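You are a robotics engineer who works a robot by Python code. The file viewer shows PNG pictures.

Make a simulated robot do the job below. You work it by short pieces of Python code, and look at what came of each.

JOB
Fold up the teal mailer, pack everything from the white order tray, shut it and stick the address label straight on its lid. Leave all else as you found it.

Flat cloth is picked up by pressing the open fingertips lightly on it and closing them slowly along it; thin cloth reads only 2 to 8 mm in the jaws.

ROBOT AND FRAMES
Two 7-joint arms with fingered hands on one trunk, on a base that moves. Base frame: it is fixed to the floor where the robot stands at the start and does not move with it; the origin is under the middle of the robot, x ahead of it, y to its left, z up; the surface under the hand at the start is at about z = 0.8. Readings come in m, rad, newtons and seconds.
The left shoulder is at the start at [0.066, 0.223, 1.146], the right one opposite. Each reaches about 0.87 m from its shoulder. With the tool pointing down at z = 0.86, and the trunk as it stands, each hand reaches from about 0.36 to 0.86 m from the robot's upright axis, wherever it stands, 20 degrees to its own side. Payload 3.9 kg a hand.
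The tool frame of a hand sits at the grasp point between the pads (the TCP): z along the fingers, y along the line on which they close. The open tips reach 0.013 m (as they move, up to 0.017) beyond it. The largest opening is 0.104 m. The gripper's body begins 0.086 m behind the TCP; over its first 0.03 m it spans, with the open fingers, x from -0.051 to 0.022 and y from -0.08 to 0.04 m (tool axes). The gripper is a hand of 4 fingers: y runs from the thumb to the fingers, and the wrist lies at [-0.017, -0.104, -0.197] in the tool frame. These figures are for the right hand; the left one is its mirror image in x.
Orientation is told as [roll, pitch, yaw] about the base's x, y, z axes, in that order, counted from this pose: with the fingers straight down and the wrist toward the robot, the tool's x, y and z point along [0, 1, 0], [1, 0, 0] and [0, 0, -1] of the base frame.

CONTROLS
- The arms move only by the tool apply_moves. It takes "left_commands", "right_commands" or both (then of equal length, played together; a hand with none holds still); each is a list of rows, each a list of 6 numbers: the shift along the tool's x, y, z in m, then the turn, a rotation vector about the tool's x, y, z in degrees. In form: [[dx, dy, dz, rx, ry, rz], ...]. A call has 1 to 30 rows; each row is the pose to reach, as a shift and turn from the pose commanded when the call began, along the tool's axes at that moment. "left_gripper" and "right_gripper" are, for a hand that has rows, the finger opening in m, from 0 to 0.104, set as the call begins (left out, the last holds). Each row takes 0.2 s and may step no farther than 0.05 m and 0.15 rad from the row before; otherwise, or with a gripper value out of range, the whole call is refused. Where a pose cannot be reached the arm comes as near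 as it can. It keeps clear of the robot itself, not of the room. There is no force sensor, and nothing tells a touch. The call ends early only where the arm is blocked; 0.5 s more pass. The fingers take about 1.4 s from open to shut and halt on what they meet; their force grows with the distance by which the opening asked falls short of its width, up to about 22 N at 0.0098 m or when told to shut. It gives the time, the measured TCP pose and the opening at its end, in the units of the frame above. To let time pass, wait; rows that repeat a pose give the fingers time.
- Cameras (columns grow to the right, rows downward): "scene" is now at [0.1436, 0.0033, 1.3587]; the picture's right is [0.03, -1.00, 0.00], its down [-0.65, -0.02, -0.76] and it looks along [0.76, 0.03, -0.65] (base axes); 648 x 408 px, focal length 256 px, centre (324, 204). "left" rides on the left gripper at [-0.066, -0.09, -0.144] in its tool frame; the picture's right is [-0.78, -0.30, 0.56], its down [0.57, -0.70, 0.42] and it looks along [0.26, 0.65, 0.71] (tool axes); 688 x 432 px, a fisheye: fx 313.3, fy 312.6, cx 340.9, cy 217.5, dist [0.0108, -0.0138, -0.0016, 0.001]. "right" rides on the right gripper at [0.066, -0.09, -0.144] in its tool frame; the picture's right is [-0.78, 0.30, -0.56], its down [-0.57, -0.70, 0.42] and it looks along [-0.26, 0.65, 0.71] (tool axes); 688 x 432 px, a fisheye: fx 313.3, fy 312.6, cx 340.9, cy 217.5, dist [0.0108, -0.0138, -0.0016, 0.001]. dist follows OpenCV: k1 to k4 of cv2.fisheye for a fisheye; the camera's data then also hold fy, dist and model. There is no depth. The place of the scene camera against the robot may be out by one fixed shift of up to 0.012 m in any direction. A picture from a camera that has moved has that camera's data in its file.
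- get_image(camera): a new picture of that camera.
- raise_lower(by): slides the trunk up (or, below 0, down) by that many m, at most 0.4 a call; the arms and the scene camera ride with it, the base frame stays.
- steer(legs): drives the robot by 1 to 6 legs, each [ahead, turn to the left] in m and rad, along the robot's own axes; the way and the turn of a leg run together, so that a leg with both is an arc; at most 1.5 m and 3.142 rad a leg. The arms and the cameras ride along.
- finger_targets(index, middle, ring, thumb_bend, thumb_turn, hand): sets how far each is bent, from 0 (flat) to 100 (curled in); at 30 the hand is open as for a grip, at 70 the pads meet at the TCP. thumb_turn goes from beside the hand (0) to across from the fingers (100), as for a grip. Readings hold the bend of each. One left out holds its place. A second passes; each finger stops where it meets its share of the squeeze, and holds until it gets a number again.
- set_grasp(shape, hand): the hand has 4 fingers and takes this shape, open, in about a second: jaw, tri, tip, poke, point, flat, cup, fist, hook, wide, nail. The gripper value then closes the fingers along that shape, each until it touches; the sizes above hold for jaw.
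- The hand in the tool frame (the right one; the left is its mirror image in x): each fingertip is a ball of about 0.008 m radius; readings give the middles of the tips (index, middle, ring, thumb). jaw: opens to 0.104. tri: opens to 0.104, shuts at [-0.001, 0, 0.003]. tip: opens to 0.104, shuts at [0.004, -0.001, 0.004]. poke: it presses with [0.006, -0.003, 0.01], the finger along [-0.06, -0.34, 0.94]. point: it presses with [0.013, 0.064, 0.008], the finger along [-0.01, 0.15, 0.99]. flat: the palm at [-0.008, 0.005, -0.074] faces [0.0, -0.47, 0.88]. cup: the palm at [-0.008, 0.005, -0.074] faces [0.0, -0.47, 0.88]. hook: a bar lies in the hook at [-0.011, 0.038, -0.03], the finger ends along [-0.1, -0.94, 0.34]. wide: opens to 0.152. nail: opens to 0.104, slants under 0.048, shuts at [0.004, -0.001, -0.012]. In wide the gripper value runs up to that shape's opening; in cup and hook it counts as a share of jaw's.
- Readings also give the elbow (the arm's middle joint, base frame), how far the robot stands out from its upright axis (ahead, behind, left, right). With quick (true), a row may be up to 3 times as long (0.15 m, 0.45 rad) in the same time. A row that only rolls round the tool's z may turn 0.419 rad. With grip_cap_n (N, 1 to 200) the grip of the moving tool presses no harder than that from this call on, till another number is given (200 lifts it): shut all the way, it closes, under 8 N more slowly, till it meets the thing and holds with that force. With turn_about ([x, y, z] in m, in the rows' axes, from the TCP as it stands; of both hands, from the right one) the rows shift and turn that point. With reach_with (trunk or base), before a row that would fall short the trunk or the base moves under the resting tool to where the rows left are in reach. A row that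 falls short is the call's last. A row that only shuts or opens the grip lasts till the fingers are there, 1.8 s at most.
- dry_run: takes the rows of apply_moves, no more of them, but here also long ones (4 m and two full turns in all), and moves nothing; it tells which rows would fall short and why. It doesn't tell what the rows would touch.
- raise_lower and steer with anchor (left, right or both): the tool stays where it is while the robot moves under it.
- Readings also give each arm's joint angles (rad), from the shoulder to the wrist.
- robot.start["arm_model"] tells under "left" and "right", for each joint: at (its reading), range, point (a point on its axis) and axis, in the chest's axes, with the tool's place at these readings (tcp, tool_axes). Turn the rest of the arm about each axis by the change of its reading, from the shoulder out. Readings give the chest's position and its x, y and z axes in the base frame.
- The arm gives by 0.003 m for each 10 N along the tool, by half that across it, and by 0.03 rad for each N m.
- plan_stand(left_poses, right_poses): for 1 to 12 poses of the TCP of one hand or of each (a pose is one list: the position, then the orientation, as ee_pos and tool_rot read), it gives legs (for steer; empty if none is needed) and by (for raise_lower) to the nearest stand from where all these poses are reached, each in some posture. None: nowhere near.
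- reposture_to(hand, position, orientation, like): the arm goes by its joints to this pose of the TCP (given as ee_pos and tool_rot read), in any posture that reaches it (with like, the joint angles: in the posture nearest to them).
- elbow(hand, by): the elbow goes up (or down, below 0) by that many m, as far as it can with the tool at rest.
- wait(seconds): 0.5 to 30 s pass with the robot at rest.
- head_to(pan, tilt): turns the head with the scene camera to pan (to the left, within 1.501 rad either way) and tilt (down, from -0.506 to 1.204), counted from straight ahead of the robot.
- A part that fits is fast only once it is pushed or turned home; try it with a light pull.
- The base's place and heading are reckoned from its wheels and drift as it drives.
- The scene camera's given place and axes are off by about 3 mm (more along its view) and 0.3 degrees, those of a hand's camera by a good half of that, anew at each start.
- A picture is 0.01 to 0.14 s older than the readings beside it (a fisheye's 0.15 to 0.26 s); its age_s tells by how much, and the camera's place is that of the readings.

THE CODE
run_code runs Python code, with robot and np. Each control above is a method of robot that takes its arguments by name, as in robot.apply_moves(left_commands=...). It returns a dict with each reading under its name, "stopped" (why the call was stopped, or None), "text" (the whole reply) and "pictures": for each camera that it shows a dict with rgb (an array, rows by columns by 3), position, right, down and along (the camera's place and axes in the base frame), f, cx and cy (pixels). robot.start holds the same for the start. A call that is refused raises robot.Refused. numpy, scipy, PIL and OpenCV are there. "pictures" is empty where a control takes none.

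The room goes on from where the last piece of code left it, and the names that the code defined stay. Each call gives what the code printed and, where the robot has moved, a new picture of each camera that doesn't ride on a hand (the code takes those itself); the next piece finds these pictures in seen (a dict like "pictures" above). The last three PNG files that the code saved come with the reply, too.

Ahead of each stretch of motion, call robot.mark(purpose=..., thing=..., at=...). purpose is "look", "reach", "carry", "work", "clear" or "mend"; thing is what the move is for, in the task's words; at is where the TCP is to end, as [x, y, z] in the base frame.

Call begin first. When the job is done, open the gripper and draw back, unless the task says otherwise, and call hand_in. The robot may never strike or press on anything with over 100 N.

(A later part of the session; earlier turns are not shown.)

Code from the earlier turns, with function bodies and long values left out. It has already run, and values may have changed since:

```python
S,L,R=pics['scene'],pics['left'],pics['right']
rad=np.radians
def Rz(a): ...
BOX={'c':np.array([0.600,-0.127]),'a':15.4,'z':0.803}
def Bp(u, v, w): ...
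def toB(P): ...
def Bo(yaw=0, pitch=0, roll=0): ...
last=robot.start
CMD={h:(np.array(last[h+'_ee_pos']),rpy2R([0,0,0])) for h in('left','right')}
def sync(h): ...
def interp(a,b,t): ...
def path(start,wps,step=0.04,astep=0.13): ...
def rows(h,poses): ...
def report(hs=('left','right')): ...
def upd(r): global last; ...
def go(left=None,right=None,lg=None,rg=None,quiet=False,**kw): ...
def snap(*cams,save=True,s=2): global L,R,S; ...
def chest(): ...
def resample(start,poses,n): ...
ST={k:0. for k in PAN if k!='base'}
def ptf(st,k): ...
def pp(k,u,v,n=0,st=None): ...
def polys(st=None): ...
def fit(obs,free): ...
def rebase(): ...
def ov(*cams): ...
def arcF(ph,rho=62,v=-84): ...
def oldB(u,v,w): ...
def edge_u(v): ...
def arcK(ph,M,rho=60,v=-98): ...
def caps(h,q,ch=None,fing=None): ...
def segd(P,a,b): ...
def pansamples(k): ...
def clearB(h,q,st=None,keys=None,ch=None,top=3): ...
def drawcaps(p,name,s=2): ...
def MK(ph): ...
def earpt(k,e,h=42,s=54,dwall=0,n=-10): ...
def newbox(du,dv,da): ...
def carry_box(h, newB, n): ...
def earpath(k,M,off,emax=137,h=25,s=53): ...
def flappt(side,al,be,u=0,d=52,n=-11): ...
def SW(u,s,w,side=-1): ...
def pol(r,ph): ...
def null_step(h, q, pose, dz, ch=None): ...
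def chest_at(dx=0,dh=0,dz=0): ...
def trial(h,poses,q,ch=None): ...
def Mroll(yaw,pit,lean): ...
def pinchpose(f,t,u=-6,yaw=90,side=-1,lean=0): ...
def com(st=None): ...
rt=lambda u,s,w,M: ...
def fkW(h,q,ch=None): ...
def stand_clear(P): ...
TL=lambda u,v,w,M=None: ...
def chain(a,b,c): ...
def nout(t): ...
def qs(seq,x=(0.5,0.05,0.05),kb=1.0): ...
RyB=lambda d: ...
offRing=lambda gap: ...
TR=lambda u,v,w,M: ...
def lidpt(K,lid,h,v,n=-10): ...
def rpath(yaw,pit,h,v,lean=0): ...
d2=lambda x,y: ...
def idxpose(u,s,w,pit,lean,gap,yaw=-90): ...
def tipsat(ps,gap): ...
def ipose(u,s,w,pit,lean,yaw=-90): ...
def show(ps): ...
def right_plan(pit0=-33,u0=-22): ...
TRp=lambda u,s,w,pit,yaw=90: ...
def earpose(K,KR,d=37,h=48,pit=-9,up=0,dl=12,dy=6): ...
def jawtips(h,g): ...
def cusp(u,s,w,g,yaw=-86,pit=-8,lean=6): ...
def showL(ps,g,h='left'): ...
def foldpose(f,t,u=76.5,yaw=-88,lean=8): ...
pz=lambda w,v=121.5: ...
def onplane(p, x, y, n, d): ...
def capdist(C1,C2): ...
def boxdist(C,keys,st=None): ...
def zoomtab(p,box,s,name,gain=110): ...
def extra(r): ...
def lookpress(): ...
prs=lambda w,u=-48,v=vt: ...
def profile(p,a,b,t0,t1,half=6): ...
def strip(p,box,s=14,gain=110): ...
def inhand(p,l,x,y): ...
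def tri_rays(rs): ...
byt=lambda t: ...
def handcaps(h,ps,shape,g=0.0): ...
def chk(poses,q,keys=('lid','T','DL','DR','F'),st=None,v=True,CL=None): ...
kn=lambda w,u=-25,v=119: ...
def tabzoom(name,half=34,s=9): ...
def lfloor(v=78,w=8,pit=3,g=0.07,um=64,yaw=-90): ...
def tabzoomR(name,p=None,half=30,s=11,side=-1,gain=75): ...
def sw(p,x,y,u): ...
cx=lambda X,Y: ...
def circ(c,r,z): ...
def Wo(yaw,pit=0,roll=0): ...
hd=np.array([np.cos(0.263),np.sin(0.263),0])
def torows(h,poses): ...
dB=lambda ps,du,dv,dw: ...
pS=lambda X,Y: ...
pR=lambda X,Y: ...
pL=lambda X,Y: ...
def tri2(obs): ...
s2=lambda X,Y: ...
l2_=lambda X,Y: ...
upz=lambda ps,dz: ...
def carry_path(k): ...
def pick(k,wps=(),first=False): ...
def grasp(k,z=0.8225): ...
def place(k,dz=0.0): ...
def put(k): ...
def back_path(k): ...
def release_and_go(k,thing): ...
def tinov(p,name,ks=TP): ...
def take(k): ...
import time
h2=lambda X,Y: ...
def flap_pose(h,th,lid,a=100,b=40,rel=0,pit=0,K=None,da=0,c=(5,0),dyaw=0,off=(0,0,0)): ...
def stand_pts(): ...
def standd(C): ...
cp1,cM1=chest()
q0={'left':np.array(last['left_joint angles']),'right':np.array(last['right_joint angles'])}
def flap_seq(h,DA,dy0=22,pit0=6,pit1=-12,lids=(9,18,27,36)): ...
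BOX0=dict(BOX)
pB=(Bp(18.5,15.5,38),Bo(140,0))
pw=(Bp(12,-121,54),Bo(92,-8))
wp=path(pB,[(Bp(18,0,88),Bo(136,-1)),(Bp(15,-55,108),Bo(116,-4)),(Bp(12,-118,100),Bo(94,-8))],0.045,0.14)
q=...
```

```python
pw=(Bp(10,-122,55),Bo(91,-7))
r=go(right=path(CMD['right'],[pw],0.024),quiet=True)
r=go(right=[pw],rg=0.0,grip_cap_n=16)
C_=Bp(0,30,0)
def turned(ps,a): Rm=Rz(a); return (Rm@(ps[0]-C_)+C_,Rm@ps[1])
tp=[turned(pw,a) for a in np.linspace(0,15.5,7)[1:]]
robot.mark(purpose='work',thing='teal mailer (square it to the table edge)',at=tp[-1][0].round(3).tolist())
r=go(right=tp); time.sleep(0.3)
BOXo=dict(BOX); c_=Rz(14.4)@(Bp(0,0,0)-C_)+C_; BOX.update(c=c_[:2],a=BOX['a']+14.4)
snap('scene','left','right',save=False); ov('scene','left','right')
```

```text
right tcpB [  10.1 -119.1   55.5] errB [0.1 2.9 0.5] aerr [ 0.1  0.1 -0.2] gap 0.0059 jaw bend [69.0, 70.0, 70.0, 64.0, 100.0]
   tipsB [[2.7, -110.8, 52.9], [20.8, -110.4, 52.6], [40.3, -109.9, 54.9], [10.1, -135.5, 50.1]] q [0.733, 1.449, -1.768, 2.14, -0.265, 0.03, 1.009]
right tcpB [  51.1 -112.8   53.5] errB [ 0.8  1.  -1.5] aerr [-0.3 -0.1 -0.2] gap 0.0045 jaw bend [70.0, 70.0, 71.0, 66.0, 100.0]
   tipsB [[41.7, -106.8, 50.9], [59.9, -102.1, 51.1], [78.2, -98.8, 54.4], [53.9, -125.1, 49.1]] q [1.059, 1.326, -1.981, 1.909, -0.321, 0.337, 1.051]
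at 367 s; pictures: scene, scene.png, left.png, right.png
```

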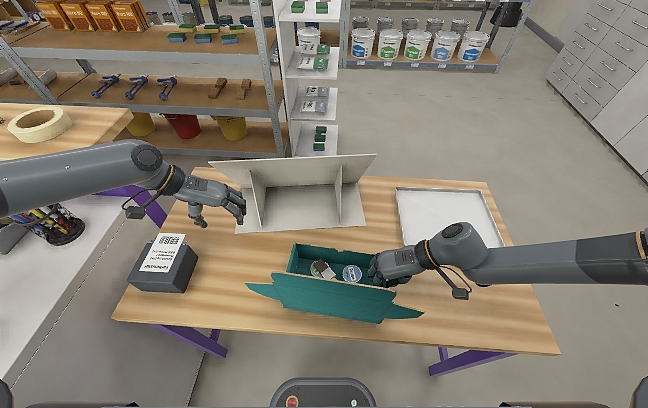

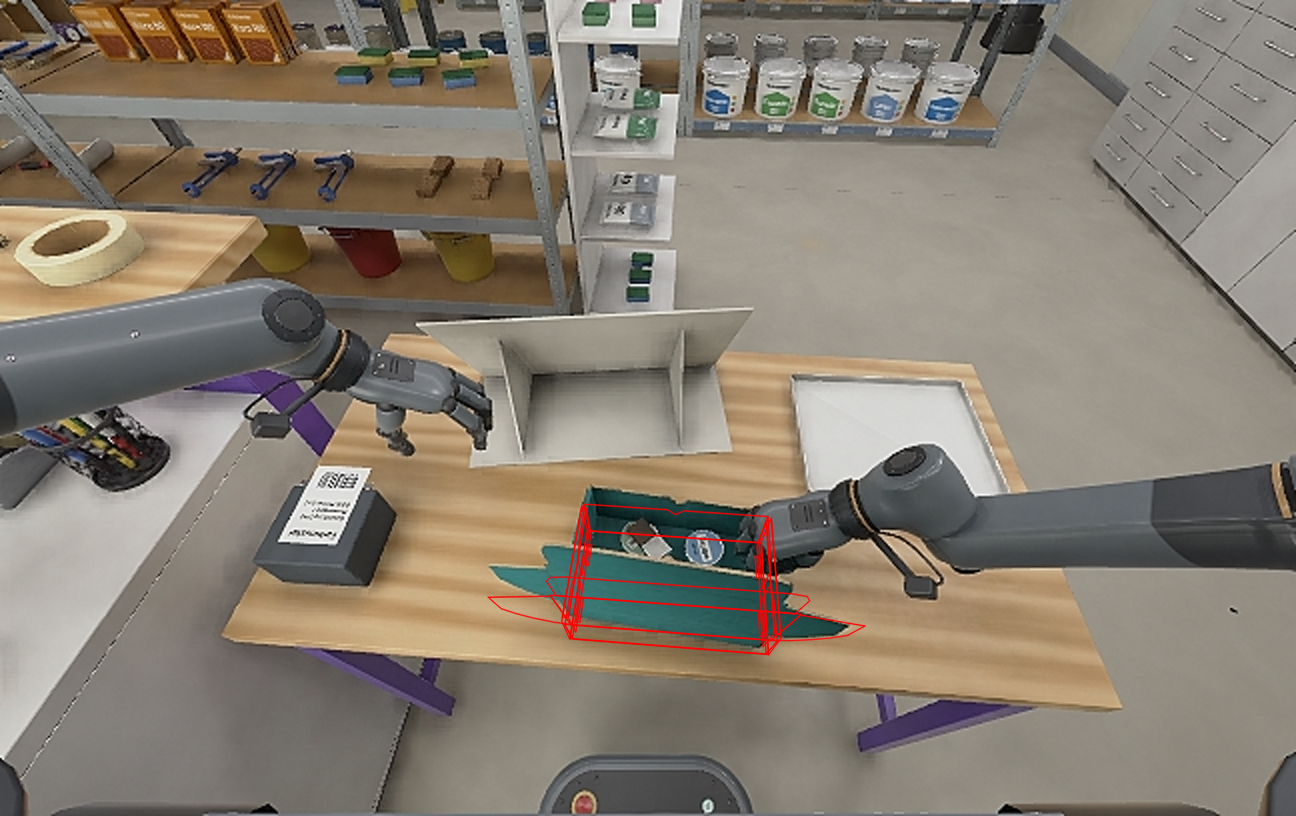

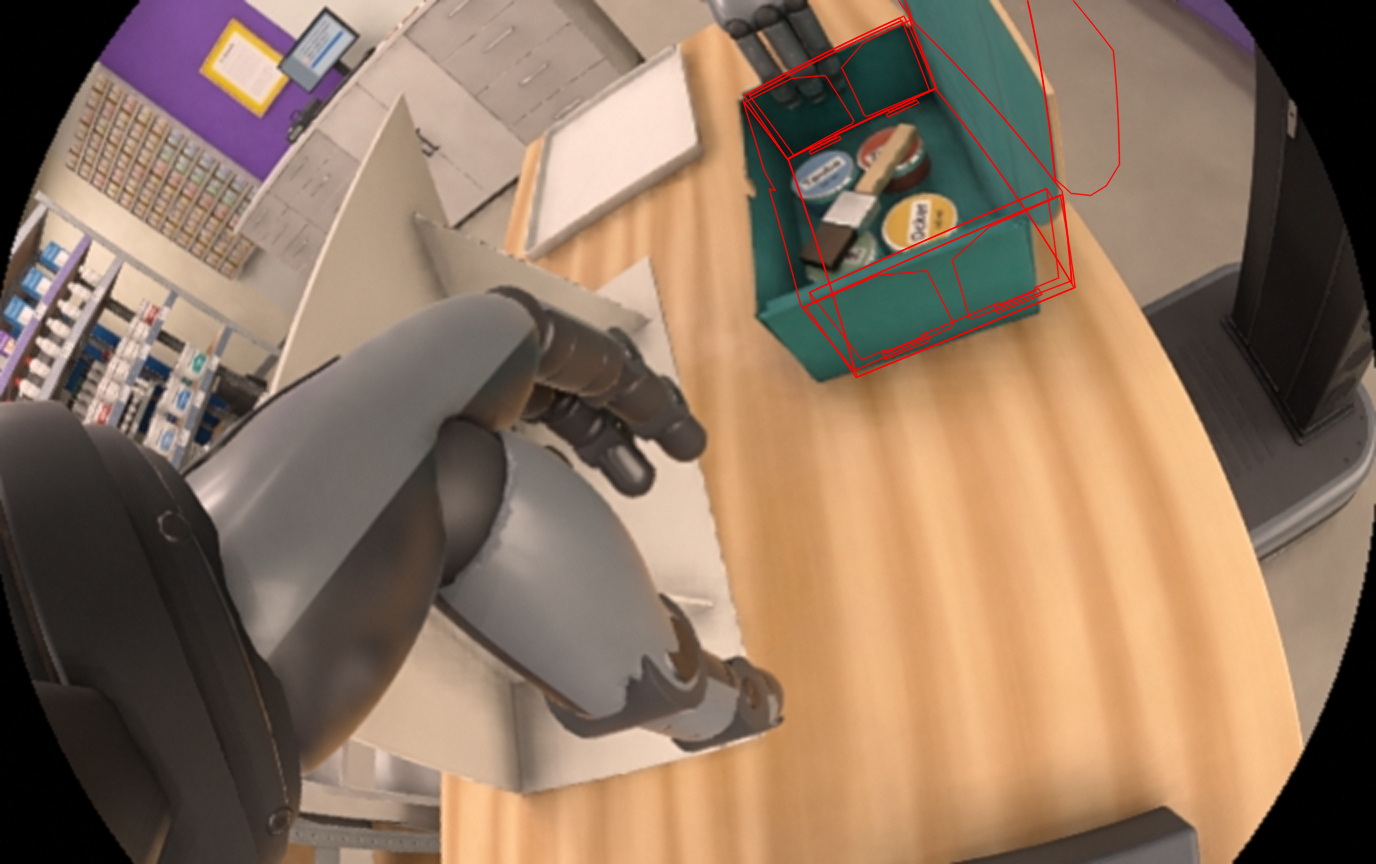

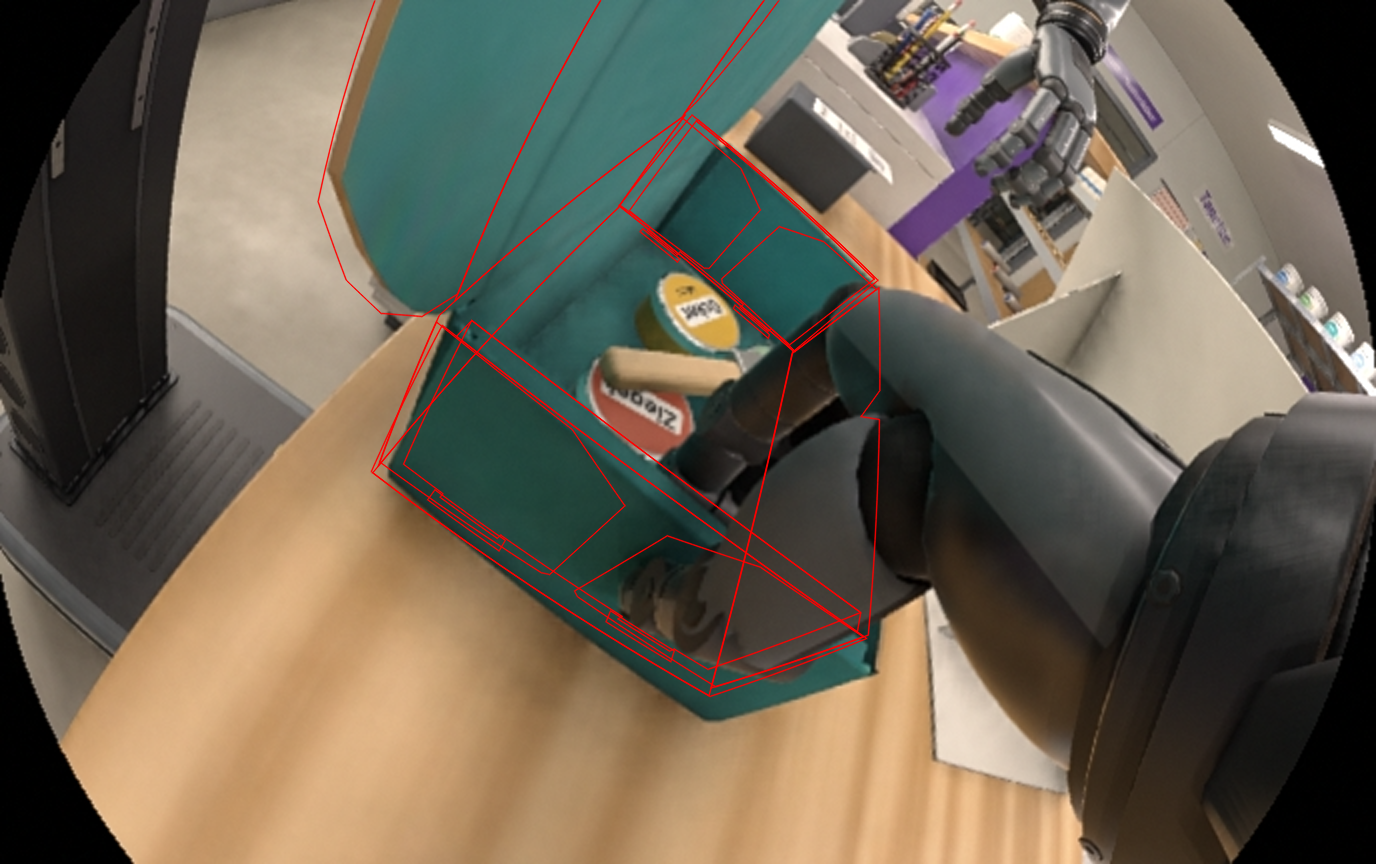

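```python
obs=[(S,(590,488),'F',(148,121)),(S,(676,505),'F',(137,0)),(S,(489,566),'DL',(-261,179)),(S,(848,626),'DR',(-261,-179)),
     (L,(818,382),'base',(73.4,124.5)),(L,(1040,311),'base',(-73.4,124.5)),(L,(757,316),'F',(148,121)),(L,(741,100),'F',(148,-121)),(L,(1056,92),'DL',(-261,179)),
     (R,(390,477),'base',(-73.4,-124.5)),(R,(710,720),'base',(73.4,-124.5)),(R,(335,174),'DR',(-210,-179))]
fit(obs,['du','dv','da','K','F','lid']); rebase(); print([round(edge_u(v)) for v in (-124,0,124)])
cp1,cM1=chest(); q0={'left':np.array(last['left_joint angles']),'right':np.array(last['right_joint angles'])}
for back,dz,dy0,pit1 in ((0.12,0.06,25,-8),(0.14,0.03,25,-8),(0.14,0.05,30,-4)):
    ch=(cp1-hd*back+[0,0,dz],cM1); print('back',back,'dz',dz,'pit',pit1)
    for h in ('left','right'):
        seq=flap_seq(h,0,dy0=dy0,pit0=0,pit1=pit1)
        st_=(CMD[h][0]-hd*back+[0,0,0.1+dz],CMD[h][1]); _,q=trial(h,path(st_,[seq[0]],0.03),q0[h],ch); out=[]; sd=[]
        for p_ in seq:
            o,q=trial(h,[p_],q,ch); C={**caps(h,q,ch),**handcaps(h,p_,'jaw',0.004)}
            out.append('%.0f/%.0f/%.2f'%(o[0,0],o[0,1]*1000,o[0,2])); sd.append(standd(C))
        print(' ',h[0],' '.join(out),'stand',sd[-3:],q.round(2))
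print(tri2([(S,(417/2,323/2)),(R,(1115/2,167/2))]))
print(tri2([(S,(752/2,308/2)),(L,(403/2,95/2))]))
```

```text
{'du': 15.5, 'dv': -1.3, 'da': -4.7, 'K': 82.6, 'F': 87.8, 'lid': 4.2} res [1.5 2.5 0.9 4.6 0.2 1.4 1.4 2.3 4.1 2.6 2.1 0.8]
{'c': array([ 0.60401914, -0.16612798]), 'a': 6.242154887223331, 'z': 0.8035}
[-110, -120, -129]
back 0.12 dz 0.06 pit -8
  l 32/0/0.08 32/0/0.20 31/0/0.23 21/0/0.27 9/0/0.30 1/0/0.35 1/0/0.30 1/0/0.05 11/0/0.00 2/0/0.00 -3/0/0.00 -19/54/0.00 stand [(102, 'wrist'), (62, 'wrist'), (26, 'wrist')] [ 1.22  0.26 -2.57  0.31  0.51  1.57  1.35]
  r 69/22/0.00 73/0/0.10 72/0/0.11 68/0/0.17 65/0/0.25 65/0/0.34 63/0/0.45 56/0/0.55 41/0/0.90 34/0/1.01 28/0/0.98 20/0/0.82 stand [(200, 'palmR'), (183, 'palmR'), (163, 'wrist')] [ 0.99  0.83 -1.62  0.96 -0.44  1.18  1.65]
back 0.14 dz 0.03 pit -8
  l 31/0/0.05 31/0/0.17 30/0/0.19 18/0/0.24 6/0/0.28 1/0/0.32 3/0/0.05 1/0/0.00 9/0/0.00 1/0/0.00 -5/0/0.00 -25/47/0.00 stand [(102, 'wrist'), (62, 'wrist'), (39, 'wrist')] [ 1.18  0.18 -2.57  0.07  0.61  1.71  1.43]
  r 76/33/0.00 81/0/0.04 81/0/0.05 78/0/0.04 77/0/0.08 80/0/0.30 73/0/0.47 60/0/0.56 39/0/0.93 35/0/1.06 28/0/0.94 19/0/0.76 stand [(200, 'palmR'), (183, 'palmR'), (163, 'wrist')] [ 1.03  0.83 -1.58  0.92 -0.47  1.24  1.7 ]
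back 0.14 dz 0.05 pit -4
  l 25/0/0.11 25/0/0.23 24/0/0.25 13/0/0.29 3/0/0.32 2/0/0.36 7/0/0.03 1/1/0.00 12/0/0.00 3/0/0.00 -4/0/0.00 -22/92/0.00 stand [(107, 'wrist'), (67, 'wrist'), (50, 'wrist')] [ 1.23  0.19 -2.57  0.17  0.56  1.65  1.41]
  r 66/7/0.00 71/0/0.12 70/0/0.14 66/0/0.20 61/0/0.27 58/0/0.36 54/0/0.45 49/0/0.54 41/0/0.60 30/0/0.59 24/0/0.57 15/0/0.54 stand [(200, 'palmR'), (176, 'wrist'), (154, 'wrist')] [ 1.22  0.76 -2.02  0.91 -0.13  1.18  1.56]
(array([0.72946156, 0.1930266 , 1.06612092]), [np.float64(0.0), np.float64(0.0)])
(array([ 0.86515873, -0.19785438,  1.06357883]), [np.float64(1.4), np.float64(1.4)])
at 367 s; pictures: none, as the robot has not moved
```

```python
eA=np.array([0.7295,0.193,1.066]); eB=np.array([0.865,-0.198,1.064])
ST.update(K=86.5,lid=-2)
def hc(h,ps,g):
    C=handcaps(h,ps,'jaw',g); return C
def evalpose(h,ps,q,ch,st,g=0.004):
    o,q=trial(h,[ps],q,ch); C={**caps(h,q,ch),**hc(h,ps,g)}
    return o[0],q,boxdist(C,('lid','T'),st),standd(C)
ch=(cp1-hd*0.12+[0,0,0.05],cM1)
for pit in (-8,-18,-28):
  for rel in (-6,-13,-20):
    for b in (40,48):
        row=[]
        for h,qi in (('left',[1.2,0.6,-1.4,0.95,2.4,-1.35,-1.2]),('right',[1.0,0.85,-1.6,1.0,-0.4,1.2,1.65])):
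            st={**ST,'K':89,'lid':36,'DL':98,'DR':98}
            ps=flap_pose(h,98,36,a=94,b=b,K=89,rel=rel,pit=pit,dyaw=-6)
            o,q,bd,sd=evalpose(h,ps,np.array(qi),ch,st); row.append('%s cam %3.0f err %2.0f lim %.2f q4 %.2f T %3d stand %3d'%(h[0],o[0],o[1]*1000,o[2],o[3],bd[0],sd[0]))
        print(pit,rel,b,' | '.join(row))
```

```text
-8 -6 40 l cam  12 err  0 lim 0.48 q4 0.53 T   5 stand  19 | r cam  21 err  0 lim 0.84 q4 1.00 T   5 stand 165
-8 -6 48 l cam   6 err  1 lim 0.32 q4 0.36 T  12 stand  13 | r cam  19 err  0 lim 0.82 q4 0.94 T  12 stand 160
-8 -13 40 l cam  22 err  0 lim 0.49 q4 0.89 T  -6 stand  43 | r cam  26 err  0 lim 0.96 q4 1.15 T  -6 stand 175
-8 -13 48 l cam  22 err  0 lim 0.50 q4 0.80 T   2 stand  35 | r cam  24 err  0 lim 0.96 q4 1.10 T   2 stand 170
-8 -20 40 l cam  31 err  0 lim 0.51 q4 1.10 T -14 stand  67 | r cam  30 err  0 lim 0.99 q4 1.28 T -15 stand 186
-8 -20 48 l cam  31 err  0 lim 0.52 q4 1.04 T  -7 stand  59 | r cam  28 err  0 lim 0.98 q4 1.23 T  -7 stand 181
-18 -6 40 l cam  16 err  0 lim 0.33 q4 0.36 T   5 stand  18 | r cam  16 err  0 lim 0.84 q4 1.01 T   5 stand 179
-18 -6 48 l cam   4 err  4 lim 0.29 q4 0.44 T   9 stand  16 | r cam  14 err  0 lim 0.82 q4 0.95 T  13 stand 175
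-18 -13 40 l cam  25 err  0 lim 0.40 q4 0.79 T  -5 stand  36 | r cam  19 err  0 lim 0.96 q4 1.14 T  -5 stand 183
-18 -13 48 l cam  26 err  0 lim 0.42 q4 0.68 T   3 stand  29 | r cam  17 err  0 lim 0.94 q4 1.09 T   3 stand 178
-18 -20 40 l cam  35 err  0 lim 0.41 q4 1.00 T -15 stand  55 | r cam  20 err  0 lim 1.07 q4 1.25 T -15 stand 188
-18 -20 48 l cam  35 err  0 lim 0.42 q4 0.93 T  -7 stand  48 | r cam  19 err  0 lim 1.06 q4 1.21 T  -7 stand 183
-28 -6 40 l cam   9 err  1 lim 0.26 q4 0.36 T  10 stand  32 | r cam  10 err  0 lim 0.82 q4 1.00 T  11 stand 184
-28 -6 48 l cam   5 err 11 lim 0.26 q4 0.45 T   9 stand  32 | r cam   8 err  0 lim 0.80 q4 0.94 T  17 stand 179
-28 -13 40 l cam  29 err  0 lim 0.33 q4 0.65 T   3 stand  41 | r cam  11 err  0 lim 0.92 q4 1.11 T   3 stand 187
-28 -13 48 l cam  29 err  0 lim 0.36 q4 0.48 T   8 stand  36 | r cam  10 err  0 lim 0.90 q4 1.06 T   8 stand 183
-28 -20 40 l cam  38 err  0 lim 0.32 q4 0.86 T  -4 stand  55 | r cam  11 err  0 lim 1.01 q4 1.21 T  -4 stand 192
-28 -20 48 l cam  38 err  0 lim 0.33 q4 0.77 T   1 stand  49 | r cam  10 err  0 lim 0.99 q4 1.16 T   1 stand 187
at 367 s; pictures: none, as the robot has not moved
```

```python
def flap_seq(h,dy0=25,pit0=0,pit1=-26,lids=(7,16,26,36),a=94,b=44,relf=13/36):
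    l0=ST['lid']; s=[flap_pose(h,0,l0,a=a,b=b+45,dyaw=dy0,pit=pit0),flap_pose(h,0,l0,a=a,b=b,dyaw=dy0,pit=pit0)]; sts=[dict(ST),dict(ST)]
    for t_ in (20,35,50,66,82,98):
        f=(t_-20)/78; s.append(flap_pose(h,t_,l0,a=a,b=b,dyaw=(dy0-20)*(1-f)-5*f,pit=pit0+(pit1-pit0)*f)); sts.append({**ST,'DL':t_,'DR':t_})
    for l_ in lids:
        s.append(flap_pose(h,98,l_,a=a,b=b,K=89,rel=-l_*relf,pit=pit1,dyaw=-5)); sts.append({**ST,'DL':98,'DR':98,'K':89,'lid':l_})
    return s,sts
def moved_chest(turn,back,dz):
    x,y,hh=last['robot x, y, heading']; cp,cM=chest(); Rm=Rz(turn); o=np.array([x,y,0]); h2_=hh+rad(turn); d=-back*np.array([np.cos(h2_),np.sin(h2_),0])+[0,0,dz]
    return (Rm@(cp-o)+o+d,Rm@cM),(lambda ps:(Rm@(ps[0]-o)+o+d,Rm@ps[1]))
for turn,back,dz in ((-9,0.10,0.05),(-9,0.12,0.04),(-9,0.13,0.02),(-12,0.12,0.04)):
    ch,mv=moved_chest(turn,back,dz); print(turn,back,dz)
    for h in ('left','right'):
        seq,sts=flap_seq(h)
        _,q=trial(h,path(mv(upz(CMD[h],0.08)),[seq[0]],0.03),q0[h],ch); out=[]; sd=[]; bd=[]
        for p_,st in zip(seq,sts):
            o,q,b_,s_=evalpose(h,p_,q,ch,st); out.append('%.0f/%.0f/%.2f'%(o[0],o[1]*1000,o[2])); sd.append(s_[0]); bd.append(b_[0])
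        print(' ',h[0],' '.join(out),'stand',min(sd),'T',bd,q.round(2))
```

```text
-9 0.1 0.05
  l 48/0/0.14 42/0/0.10 40/0/0.13 34/0/0.20 28/0/0.30 22/0/0.43 20/0/0.60 15/0/0.79 9/0/0.95 6/0/0.91 3/0/0.87 -1/0/0.76 stand 33 T [59, 19, 24, 23, 22, 20, 20, 21, 17, 13, 8, 4] [ 0.97  0.84 -1.75  0.96 -0.09  1.24  1.24]
  r 61/0/0.12 61/0/0.11 60/0/0.14 58/0/0.23 60/0/0.35 58/0/0.52 46/0/0.67 22/0/0.85 19/0/1.04 17/0/1.01 14/0/0.90 8/0/0.78 stand 183 T [59, 19, 24, 23, 22, 20, 20, 21, 17, 13, 8, 4] [ 0.79  0.71 -1.29  0.93 -0.52  1.22  1.47]
-9 0.12 0.04
  l 44/0/0.15 40/0/0.11 38/0/0.14 31/0/0.22 22/0/0.31 16/0/0.43 15/0/0.61 13/0/0.78 8/0/0.72 2/0/0.68 -0/0/0.64 -5/0/0.60 stand 33 T [59, 19, 24, 23, 22, 20, 20, 21, 17, 13, 8, 4] [ 1.1   0.79 -1.97  0.91  0.12  1.28  1.19]
  r 62/0/0.14 62/0/0.13 61/0/0.17 59/0/0.25 61/0/0.39 59/0/0.55 46/0/0.71 21/0/0.89 18/0/1.08 16/0/0.99 12/0/0.87 6/0/0.74 stand 183 T [59, 19, 24, 23, 22, 20, 20, 21, 17, 13, 8, 4] [ 0.85  0.68 -1.34  0.84 -0.46  1.26  1.46]
-9 0.13 0.02
  l 42/0/0.12 39/0/0.08 37/0/0.11 29/0/0.19 20/0/0.27 12/0/0.39 12/0/0.58 12/0/0.59 7/0/0.54 1/0/0.51 -2/0/0.48 -7/0/0.44 stand 33 T [59, 19, 24, 23, 22, 20, 20, 21, 17, 13, 8, 4] [ 1.21  0.79 -2.13  0.95  0.27  1.29  1.15]
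  r 63/0/0.12 64/0/0.11 64/0/0.15 62/0/0.24 64/0/0.38 61/0/0.54 47/0/0.70 21/0/0.88 18/0/1.07 16/0/0.98 12/0/0.87 6/0/0.74 stand 183 T [59, 19, 24, 23, 22, 20, 20, 21, 17, 13, 8, 4] [ 0.89  0.7  -1.36  0.85 -0.43  1.27  1.48]
-12 0.12 0.04
  l 52/0/0.14 46/0/0.09 43/0/0.12 39/0/0.21 34/0/0.31 28/0/0.46 25/0/0.62 15/0/0.82 8/0/1.02 7/0/0.99 4/0/0.87 -1/0/0.74 stand 33 T [59, 19, 24, 23, 22, 20, 20, 21, 17, 13, 8, 4] [ 0.91  0.87 -1.6   0.93 -0.18  1.27  1.31]
  r 61/0/0.17 62/0/0.16 62/0/0.20 59/0/0.29 61/0/0.42 57/0/0.58 44/0/0.75 19/0/0.93 16/0/1.07 14/0/0.97 9/0/0.85 2/0/0.71 stand 183 T [59, 19, 24, 23, 22, 20, 20, 21, 17, 13, 8, 4] [ 0.91  0.6  -1.43  0.75 -0.4   1.3   1.43]
at 367 s; pictures: none, as the robot has not moved
```

```python
TURN,BACK,DZ=-9,0.10,0.05
x_,y_,hh=last['robot x, y, heading']; o_=np.array([x_,y_,0])
def arc_tf(f,dz):
    a=rad(TURN)*f; s=-BACK*f
    d=np.array([np.sin(hh+a)-np.sin(hh),-(np.cos(hh+a)-np.cos(hh)),0])*(s/a) if abs(a)>1e-9 else np.zeros(3)
    Rm=Rz(TURN*f); return Rm,o_+d+[0,0,dz]-Rm@o_
Rm,tt=arc_tf(1,DZ)
PRE={h:flap_pose(h,0,ST['lid'],a=100,b=135,dyaw=35,off=(5,0,0)) for h in ('left','right')}
INV={h:(Rm.T@(PRE[h][0]-tt),Rm.T@PRE[h][1]) for h in PRE}
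for h in INV: print(h,toB(PRE[h][0]).round(0),toB(INV[h][0]).round(0))
r1=upz(CMD['right'],0.052); r2=dB(upz(CMD['right'],0.07),5,-50,0); r2=(r2[0],interp(r1,INV['right'],0.3)[1])
rp=path(CMD['right'],[r1,r2,INV['right']],0.035,0.14); lp=resample(CMD['left'],[INV['left']],len(rp))
QQ={}
for h,P_ in (('right',rp),('left',lp)):
    q=q0[h]
    for p_ in P_:
        o,q=trial(h,[p_],q); C={**caps(h,q),**hc(h,p_,0.05)}
        print(h[0],toB(p_[0]).round(0),o[0].round(2),boxdist(C,('lid','T','DR','DL','F','AR','CR')),standd(C))
    QQ[h]=q
for f in (0,0.25,0.5,0.75,1):
    Rm_,t_=arc_tf(f,DZ); ch=(Rm_@cp1+t_,Rm_@cM1); row=[]
    for h in QQ:
        p_=(Rm_@INV[h][0]+t_,Rm_@INV[h][1]); C={**caps(h,QQ[h],ch),**hc(h,p_,0.05)}; row.append(boxdist(C,('lid','T','DR','DL','F','AR','AL')))
    print(f,row)
print(QQ, Bp(*caps('left',QQ['left'])['elb'][0]))
```

```text
left [-83. 248. 177.] [-33. 315. 127.]
right [ -83. -248.  177.] [  45. -175.  127.]
r [   7. -120.   81.] [31.01  0.    0.54  1.97] (20, 'dI', 'CR') (206, 'dR')
r [   7. -120.  107.] [34.53  0.    0.49  2.02] (29, 't2', 'AR') (214, 'dR')
r [  10. -145.  116.] [35.12  0.    0.42  2.1 ] (31, 'dI', 'CR') (216, 'palmR')
r [  12. -170.  125.] [35.08  0.    0.35  2.16] (41, 'dI', 'AR') (220, 'palmR')
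r [  19. -171.  125.] [35.45  0.    0.3   2.21] (42, 'dI', 'AR') (216, 'palmR')
r [  25. -172.  126.] [35.47  0.    0.25  2.26] (42, 'dI', 'AR') (212, 'palmR')
r [  32. -173.  126.] [38.43  0.    0.21  2.3 ] (43, 'dI', 'AR') (209, 'pR')
r [  38. -174.  127.] [43.71  0.    0.19  2.33] (44, 'dI', 'AR') (205, 'pR')
r [  45. -175.  127.] [48.14  0.    0.16  2.35] (45, 'dI', 'AR') (202, 'pR')
l [ 48. 294. 165.] [31.66  0.    0.46  2.06] (152, 'pI', 'DL') (71, 'palmR')
l [ 38. 297. 160.] [33.99  0.    0.39  2.12] (147, 'pI', 'DL') (81, 'palmR')
l [ 28. 300. 156.] [32.82  0.    0.33  2.19] (143, 'dI', 'DL') (91, 'palmR')
l [ 18. 302. 151.] [24.29  0.    0.27  2.25] (138, 'palmI', 'DL') (101, 'palmR')
l [  8. 305. 146.] [13.01  0.    0.21  2.3 ] (133, 'palmI', 'DL') (112, 'palmR')
l [ -3. 308. 142.] [1.93 0.   0.18 2.33] (128, 'palmI', 'DL') (122, 'palmR')
l [-13. 310. 137.] [5.61 0.   0.19 2.32] (124, 'palmI', 'DL') (134, 'palmR')
l [-23. 313. 132.] [25.49  0.    0.24  2.28] (121, 'palmI', 'DL') (146, 'palmR')
l [-33. 315. 127.] [41.77  0.    0.26  2.25] (119, 'palmI', 'DL') (159, 'palmR')
0 [(80, 'cam', 'T'), (130, 'dI', 'DL')]
0.25 [(71, 't1', 'DR'), (107, 'dI', 'DL')]
0.5 [(63, 't2', 'DR'), (85, 'dI', 'DL')]
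0.75 [(55, 'dI', 'DR'), (63, 'dI', 'DL')]
1 [(40, 'dI', 'DR'), (40, 'dI', 'DL')]
{'right': array([ 0.73502305,  1.68611316, -1.64139293,  2.35234876, -0.19912046,
       -0.38864567,  1.42670153]), 'left': array([-0.10351363,  1.78524723, -0.77997212,  2.24835373, -0.116951  ,
       -0.15271035,  1.30761724])} [0.16837874 0.27685934 1.33418449]
at 367 s; pictures: none, as the robot has not moved
```

```python
rp=[CMD['right']]+rp; lp=[CMD['left']]+lp
t=robot.dry_run(left_commands=rows('left',lp),right_commands=rows('right',rp))['text']; print(t[:300])
if 'fall short' not in t:
    robot.mark(purpose='reach',thing='dust flaps of the teal mailer',at=PRE['right'][0].round(3).tolist())
    r=go(left=lp,right=rp,lg=0.05,rg=0.05,grip_cap_n=10)
    r=upd(robot.raise_lower(by=DZ)); print(r['stopped'])
    r=upd(robot.steer(legs=[[-BACK,rad(TURN)]])); print(r['stopped'],extra(r),last['robot x, y, heading'])
    sync('left'); sync('right'); report(); time.sleep(0.3)
    snap('scene','left','right',save=False); ov('scene','left','right')
```

```text
every row is in reach
left fingertips at the last pose, as now bent (base frame): [[0.575, 0.12, 0.929], [0.582, 0.141, 0.93], [0.589, 0.162, 0.935], [0.497, 0.16, 0.924]]
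right fingertips at the last pose, as now bent (base frame): [[0.669, -0.324, 0.927], [0.682, -0.336, 0.929], [0.695, -0.349, 0.
left tcpB [-33.1 317.7 126.6] errB [-0.3  2.3 -0.9] aerr [-0.   0.3  0.2] gap 0.0496 jaw bend [51.0, 50.0, 50.0, 51.0, 100.0]
   tipsB [[-8.4, 294.7, 124.9], [1.7, 313.3, 125.2], [11.4, 332.8, 130.0], [-63.1, 332.7, 121.3]] q [-0.138, 1.778, -0.744, 2.258, -0.052, -0.166, 1.243]
right tcpB [  45.6 -175.4  127.1] errB [ 0.6  0.1 -0.4] aerr [-0.1  0.2  0.1] gap 0.0479 jaw bend [51.0, 51.0, 51.0, 52.0, 100.0]
   tipsB [[61.9, -145.7, 124.5], [77.4, -161.1, 127.0], [92.0, -175.0, 131.6], [20.7, -199.2, 121.7]] q [0.754, 1.679, -1.662, 2.347, -0.197, -0.393, 1.429]
None
None [] [0.1243, -0.2582, 0.106]
left tcpB [-80.8 250.8 176.1] errB [0. 0. 0.] aerr [0. 0. 0.] gap 0.0496 jaw bend [51.0, 50.0, 50.0, 51.0, 100.0]
   tipsB [[-60.0, 224.3, 174.6], [-47.2, 241.1, 175.0], [-34.6, 258.8, 179.9], [-108.1, 270.2, 170.6]] q [-0.173, 1.785, -0.702, 2.264, -0.056, -0.166, 1.248]
right tcpB [ -80.3 -247.1  176.1] errB [0. 0. 0.] aerr [0. 0. 0.] gap 0.0479 jaw bend [51.0, 51.0, 51.0, 52.0, 100.0]
   tipsB [[-59.5, -220.3, 173.4], [-46.6, -238.0, 176.0], [-34.4, -254.0, 180.6], [-108.5, -266.7, 170.7]] q [0.752, 1.689, -1.656, 2.358, -0.185, -0.391, 1.417]
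at 373 s; pictures: scene, scene.png, left.png, right.png
```

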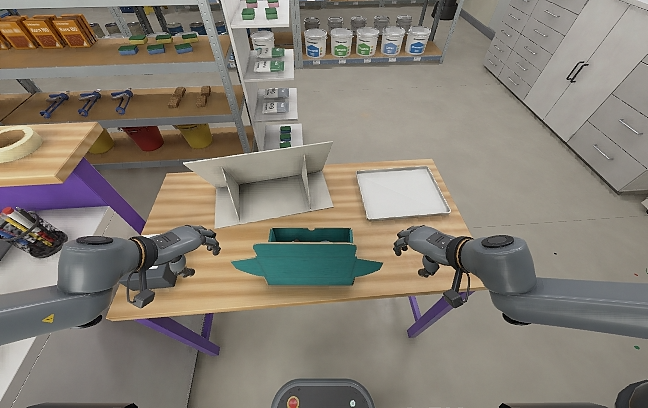

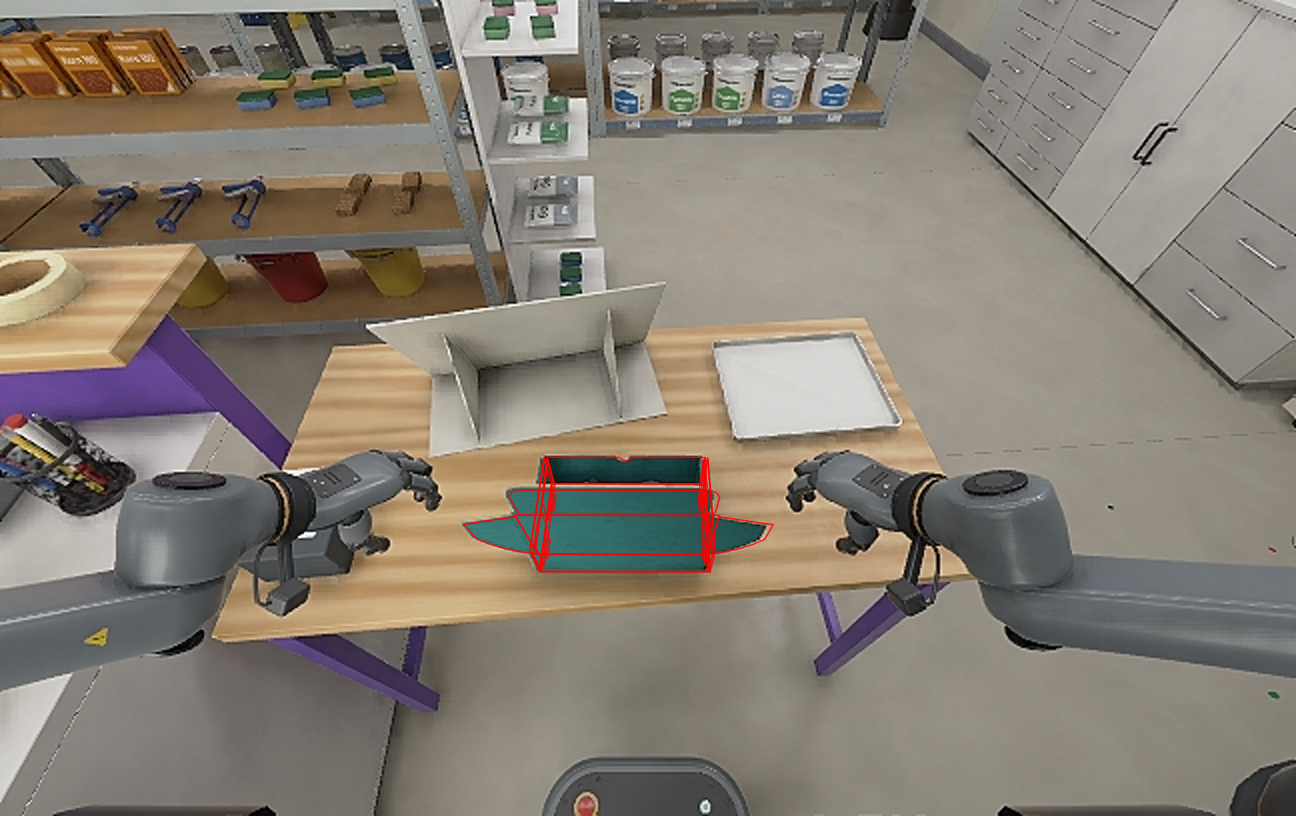

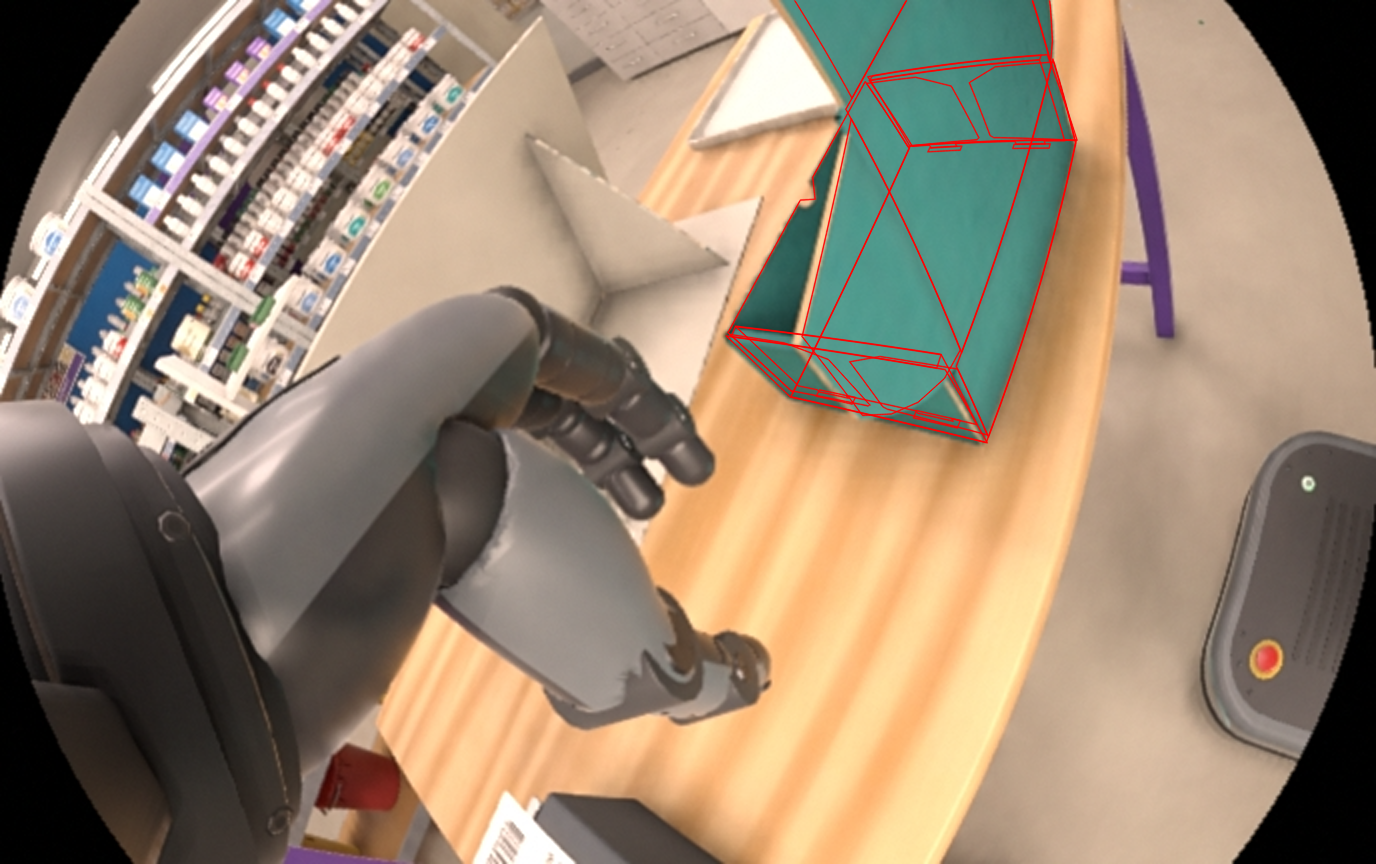

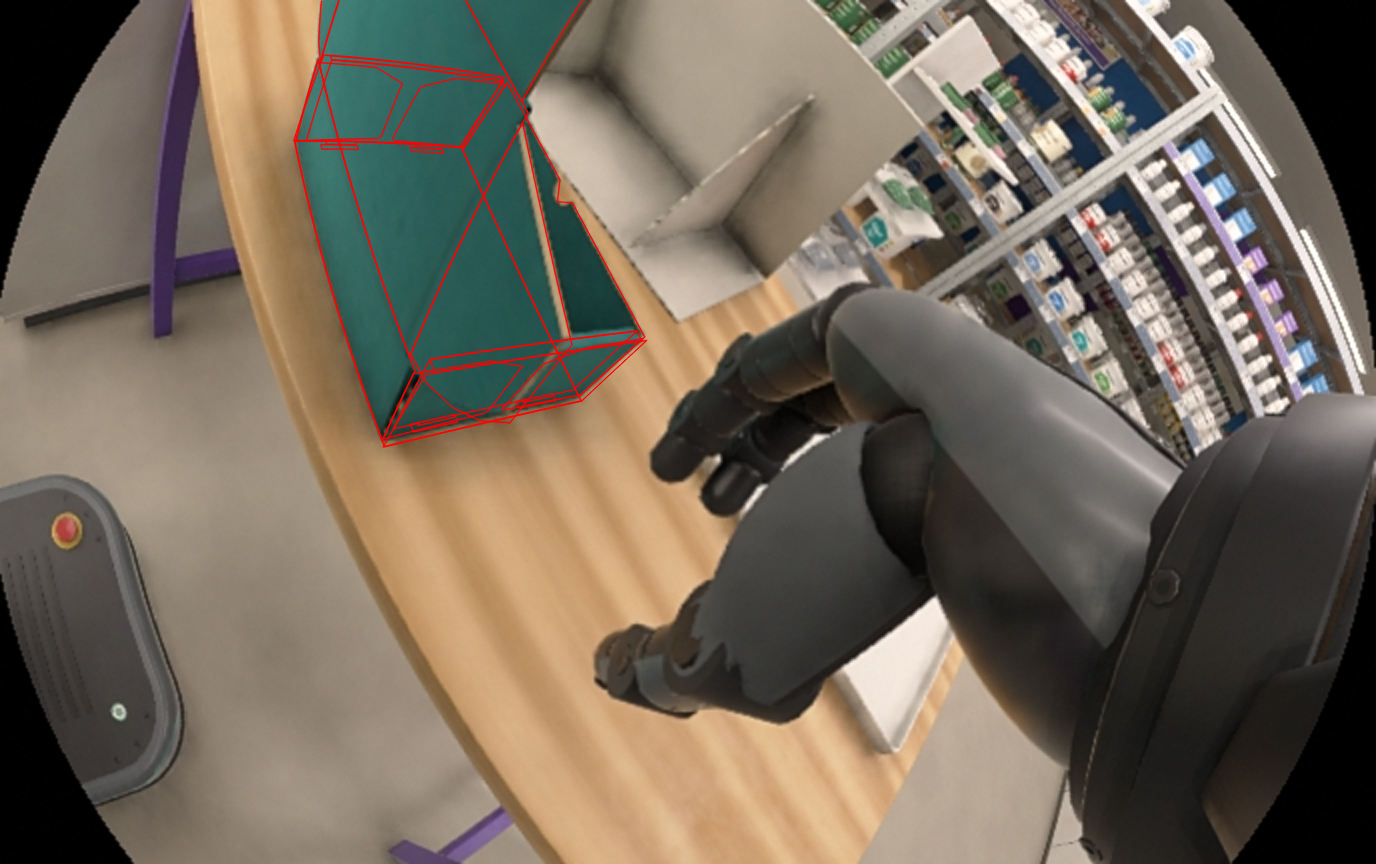

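```python
obs=[(S,(463,522),'DL',(-261,179)),(S,(768,524),'DR',(-261,-179)),(S,(622,462),'F',(137,0)),
     (L,(984,443),'base',(-73.4,124.5)),(L,(725,335),'F',(148,121)),(L,(798,344),'DL',(-261,179)),(L,(1075,140),'base',(-73.4,-124.5)),
     (R,(385,441),'base',(-73.4,-124.5)),(R,(641,336),'F',(148,-121)),(R,(566,341),'DR',(-261,-179)),(R,(296,140),'base',(-73.4,124.5))]
fit(obs,['du','dv','da','K','lid']); rebase()
SEQ={h:flap_seq(h) for h in ('left','right')}
full={h:path(CMD[h],SEQ[h][0],0.04,0.14) for h in SEQ}
print(len(full['left']),len(full['right']))
t=robot.dry_run(left_commands=rows('left',full['left']),right_commands=rows('right',full['right']))['text']; print(t[:700])
if 'fall short' not in t:
    robot.mark(purpose='reach',thing='dust flaps of the teal mailer',at=SEQ['right'][0][1][0].round(3).tolist())
    ap={h:path(CMD[h],SEQ[h][0][:2],0.025) for h in SEQ}
    r=go(left=ap['left'],right=ap['right']); time.sleep(0.3)
    snap('scene','left','right',save=False); ov('scene','left','right')
```

```text
{'du': 0.7, 'dv': 1.8, 'da': -0.2, 'K': 94.6, 'lid': -15.5} res [0.7 1.3 1.4 0.9 0.4 0.2 0.7 0.9 1.3 0.4 0.7]
{'c': array([ 0.60454737, -0.16425868]), 'a': 6.076459531799703, 'z': 0.8035}
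20 20
every row is in reach
left fingertips at the last pose, as now bent (base frame): [[0.604, -0.087, 0.949], [0.624, -0.086, 0.941], [0.644, -0.083, 0.935], [0.6, -0.027, 0.917]]
right fingertips at the last pose, as now bent (base frame): [[0.621, -0.242, 0.947], [0.641, -0.238, 0.94], [0.661, -0.236, 0.935], [0.629, -0.3, 0.917]]
left tcpB [-88.4 157.4 170.6] errB [-2.7 -0.1  0.5] aerr [ 0.  -0.  -0.1] gap 0.0496 jaw bend [51.0, 50.0, 50.0, 51.0, 100.0]
   tipsB [[-63.5, 134.7, 171.8], [-53.6, 153.4, 172.8], [-44.6, 173.0, 178.2], [-117.8, 171.9, 162.1]] q [-0.115, 1.401, -0.824, 2.391, -0.188, -0.649, 1.182]
right tcpB [ -86.8 -156.8  170.3] errB [-1.1  0.7  0.2] aerr [ 0.  -0.  -0.1] gap 0.0479 jaw bend [51.0, 51.0, 51.0, 52.0, 100.0]
   tipsB [[-61.6, -134.1, 170.6], [-52.2, -153.8, 173.7], [-43.5, -171.7, 178.8], [-117.4, -171.1, 161.6]] q [0.674, 1.328, -1.635, 2.395, -0.305, -0.925, 1.559]
at 375 s; pictures: scene, scene.png, left.png, right.png
```

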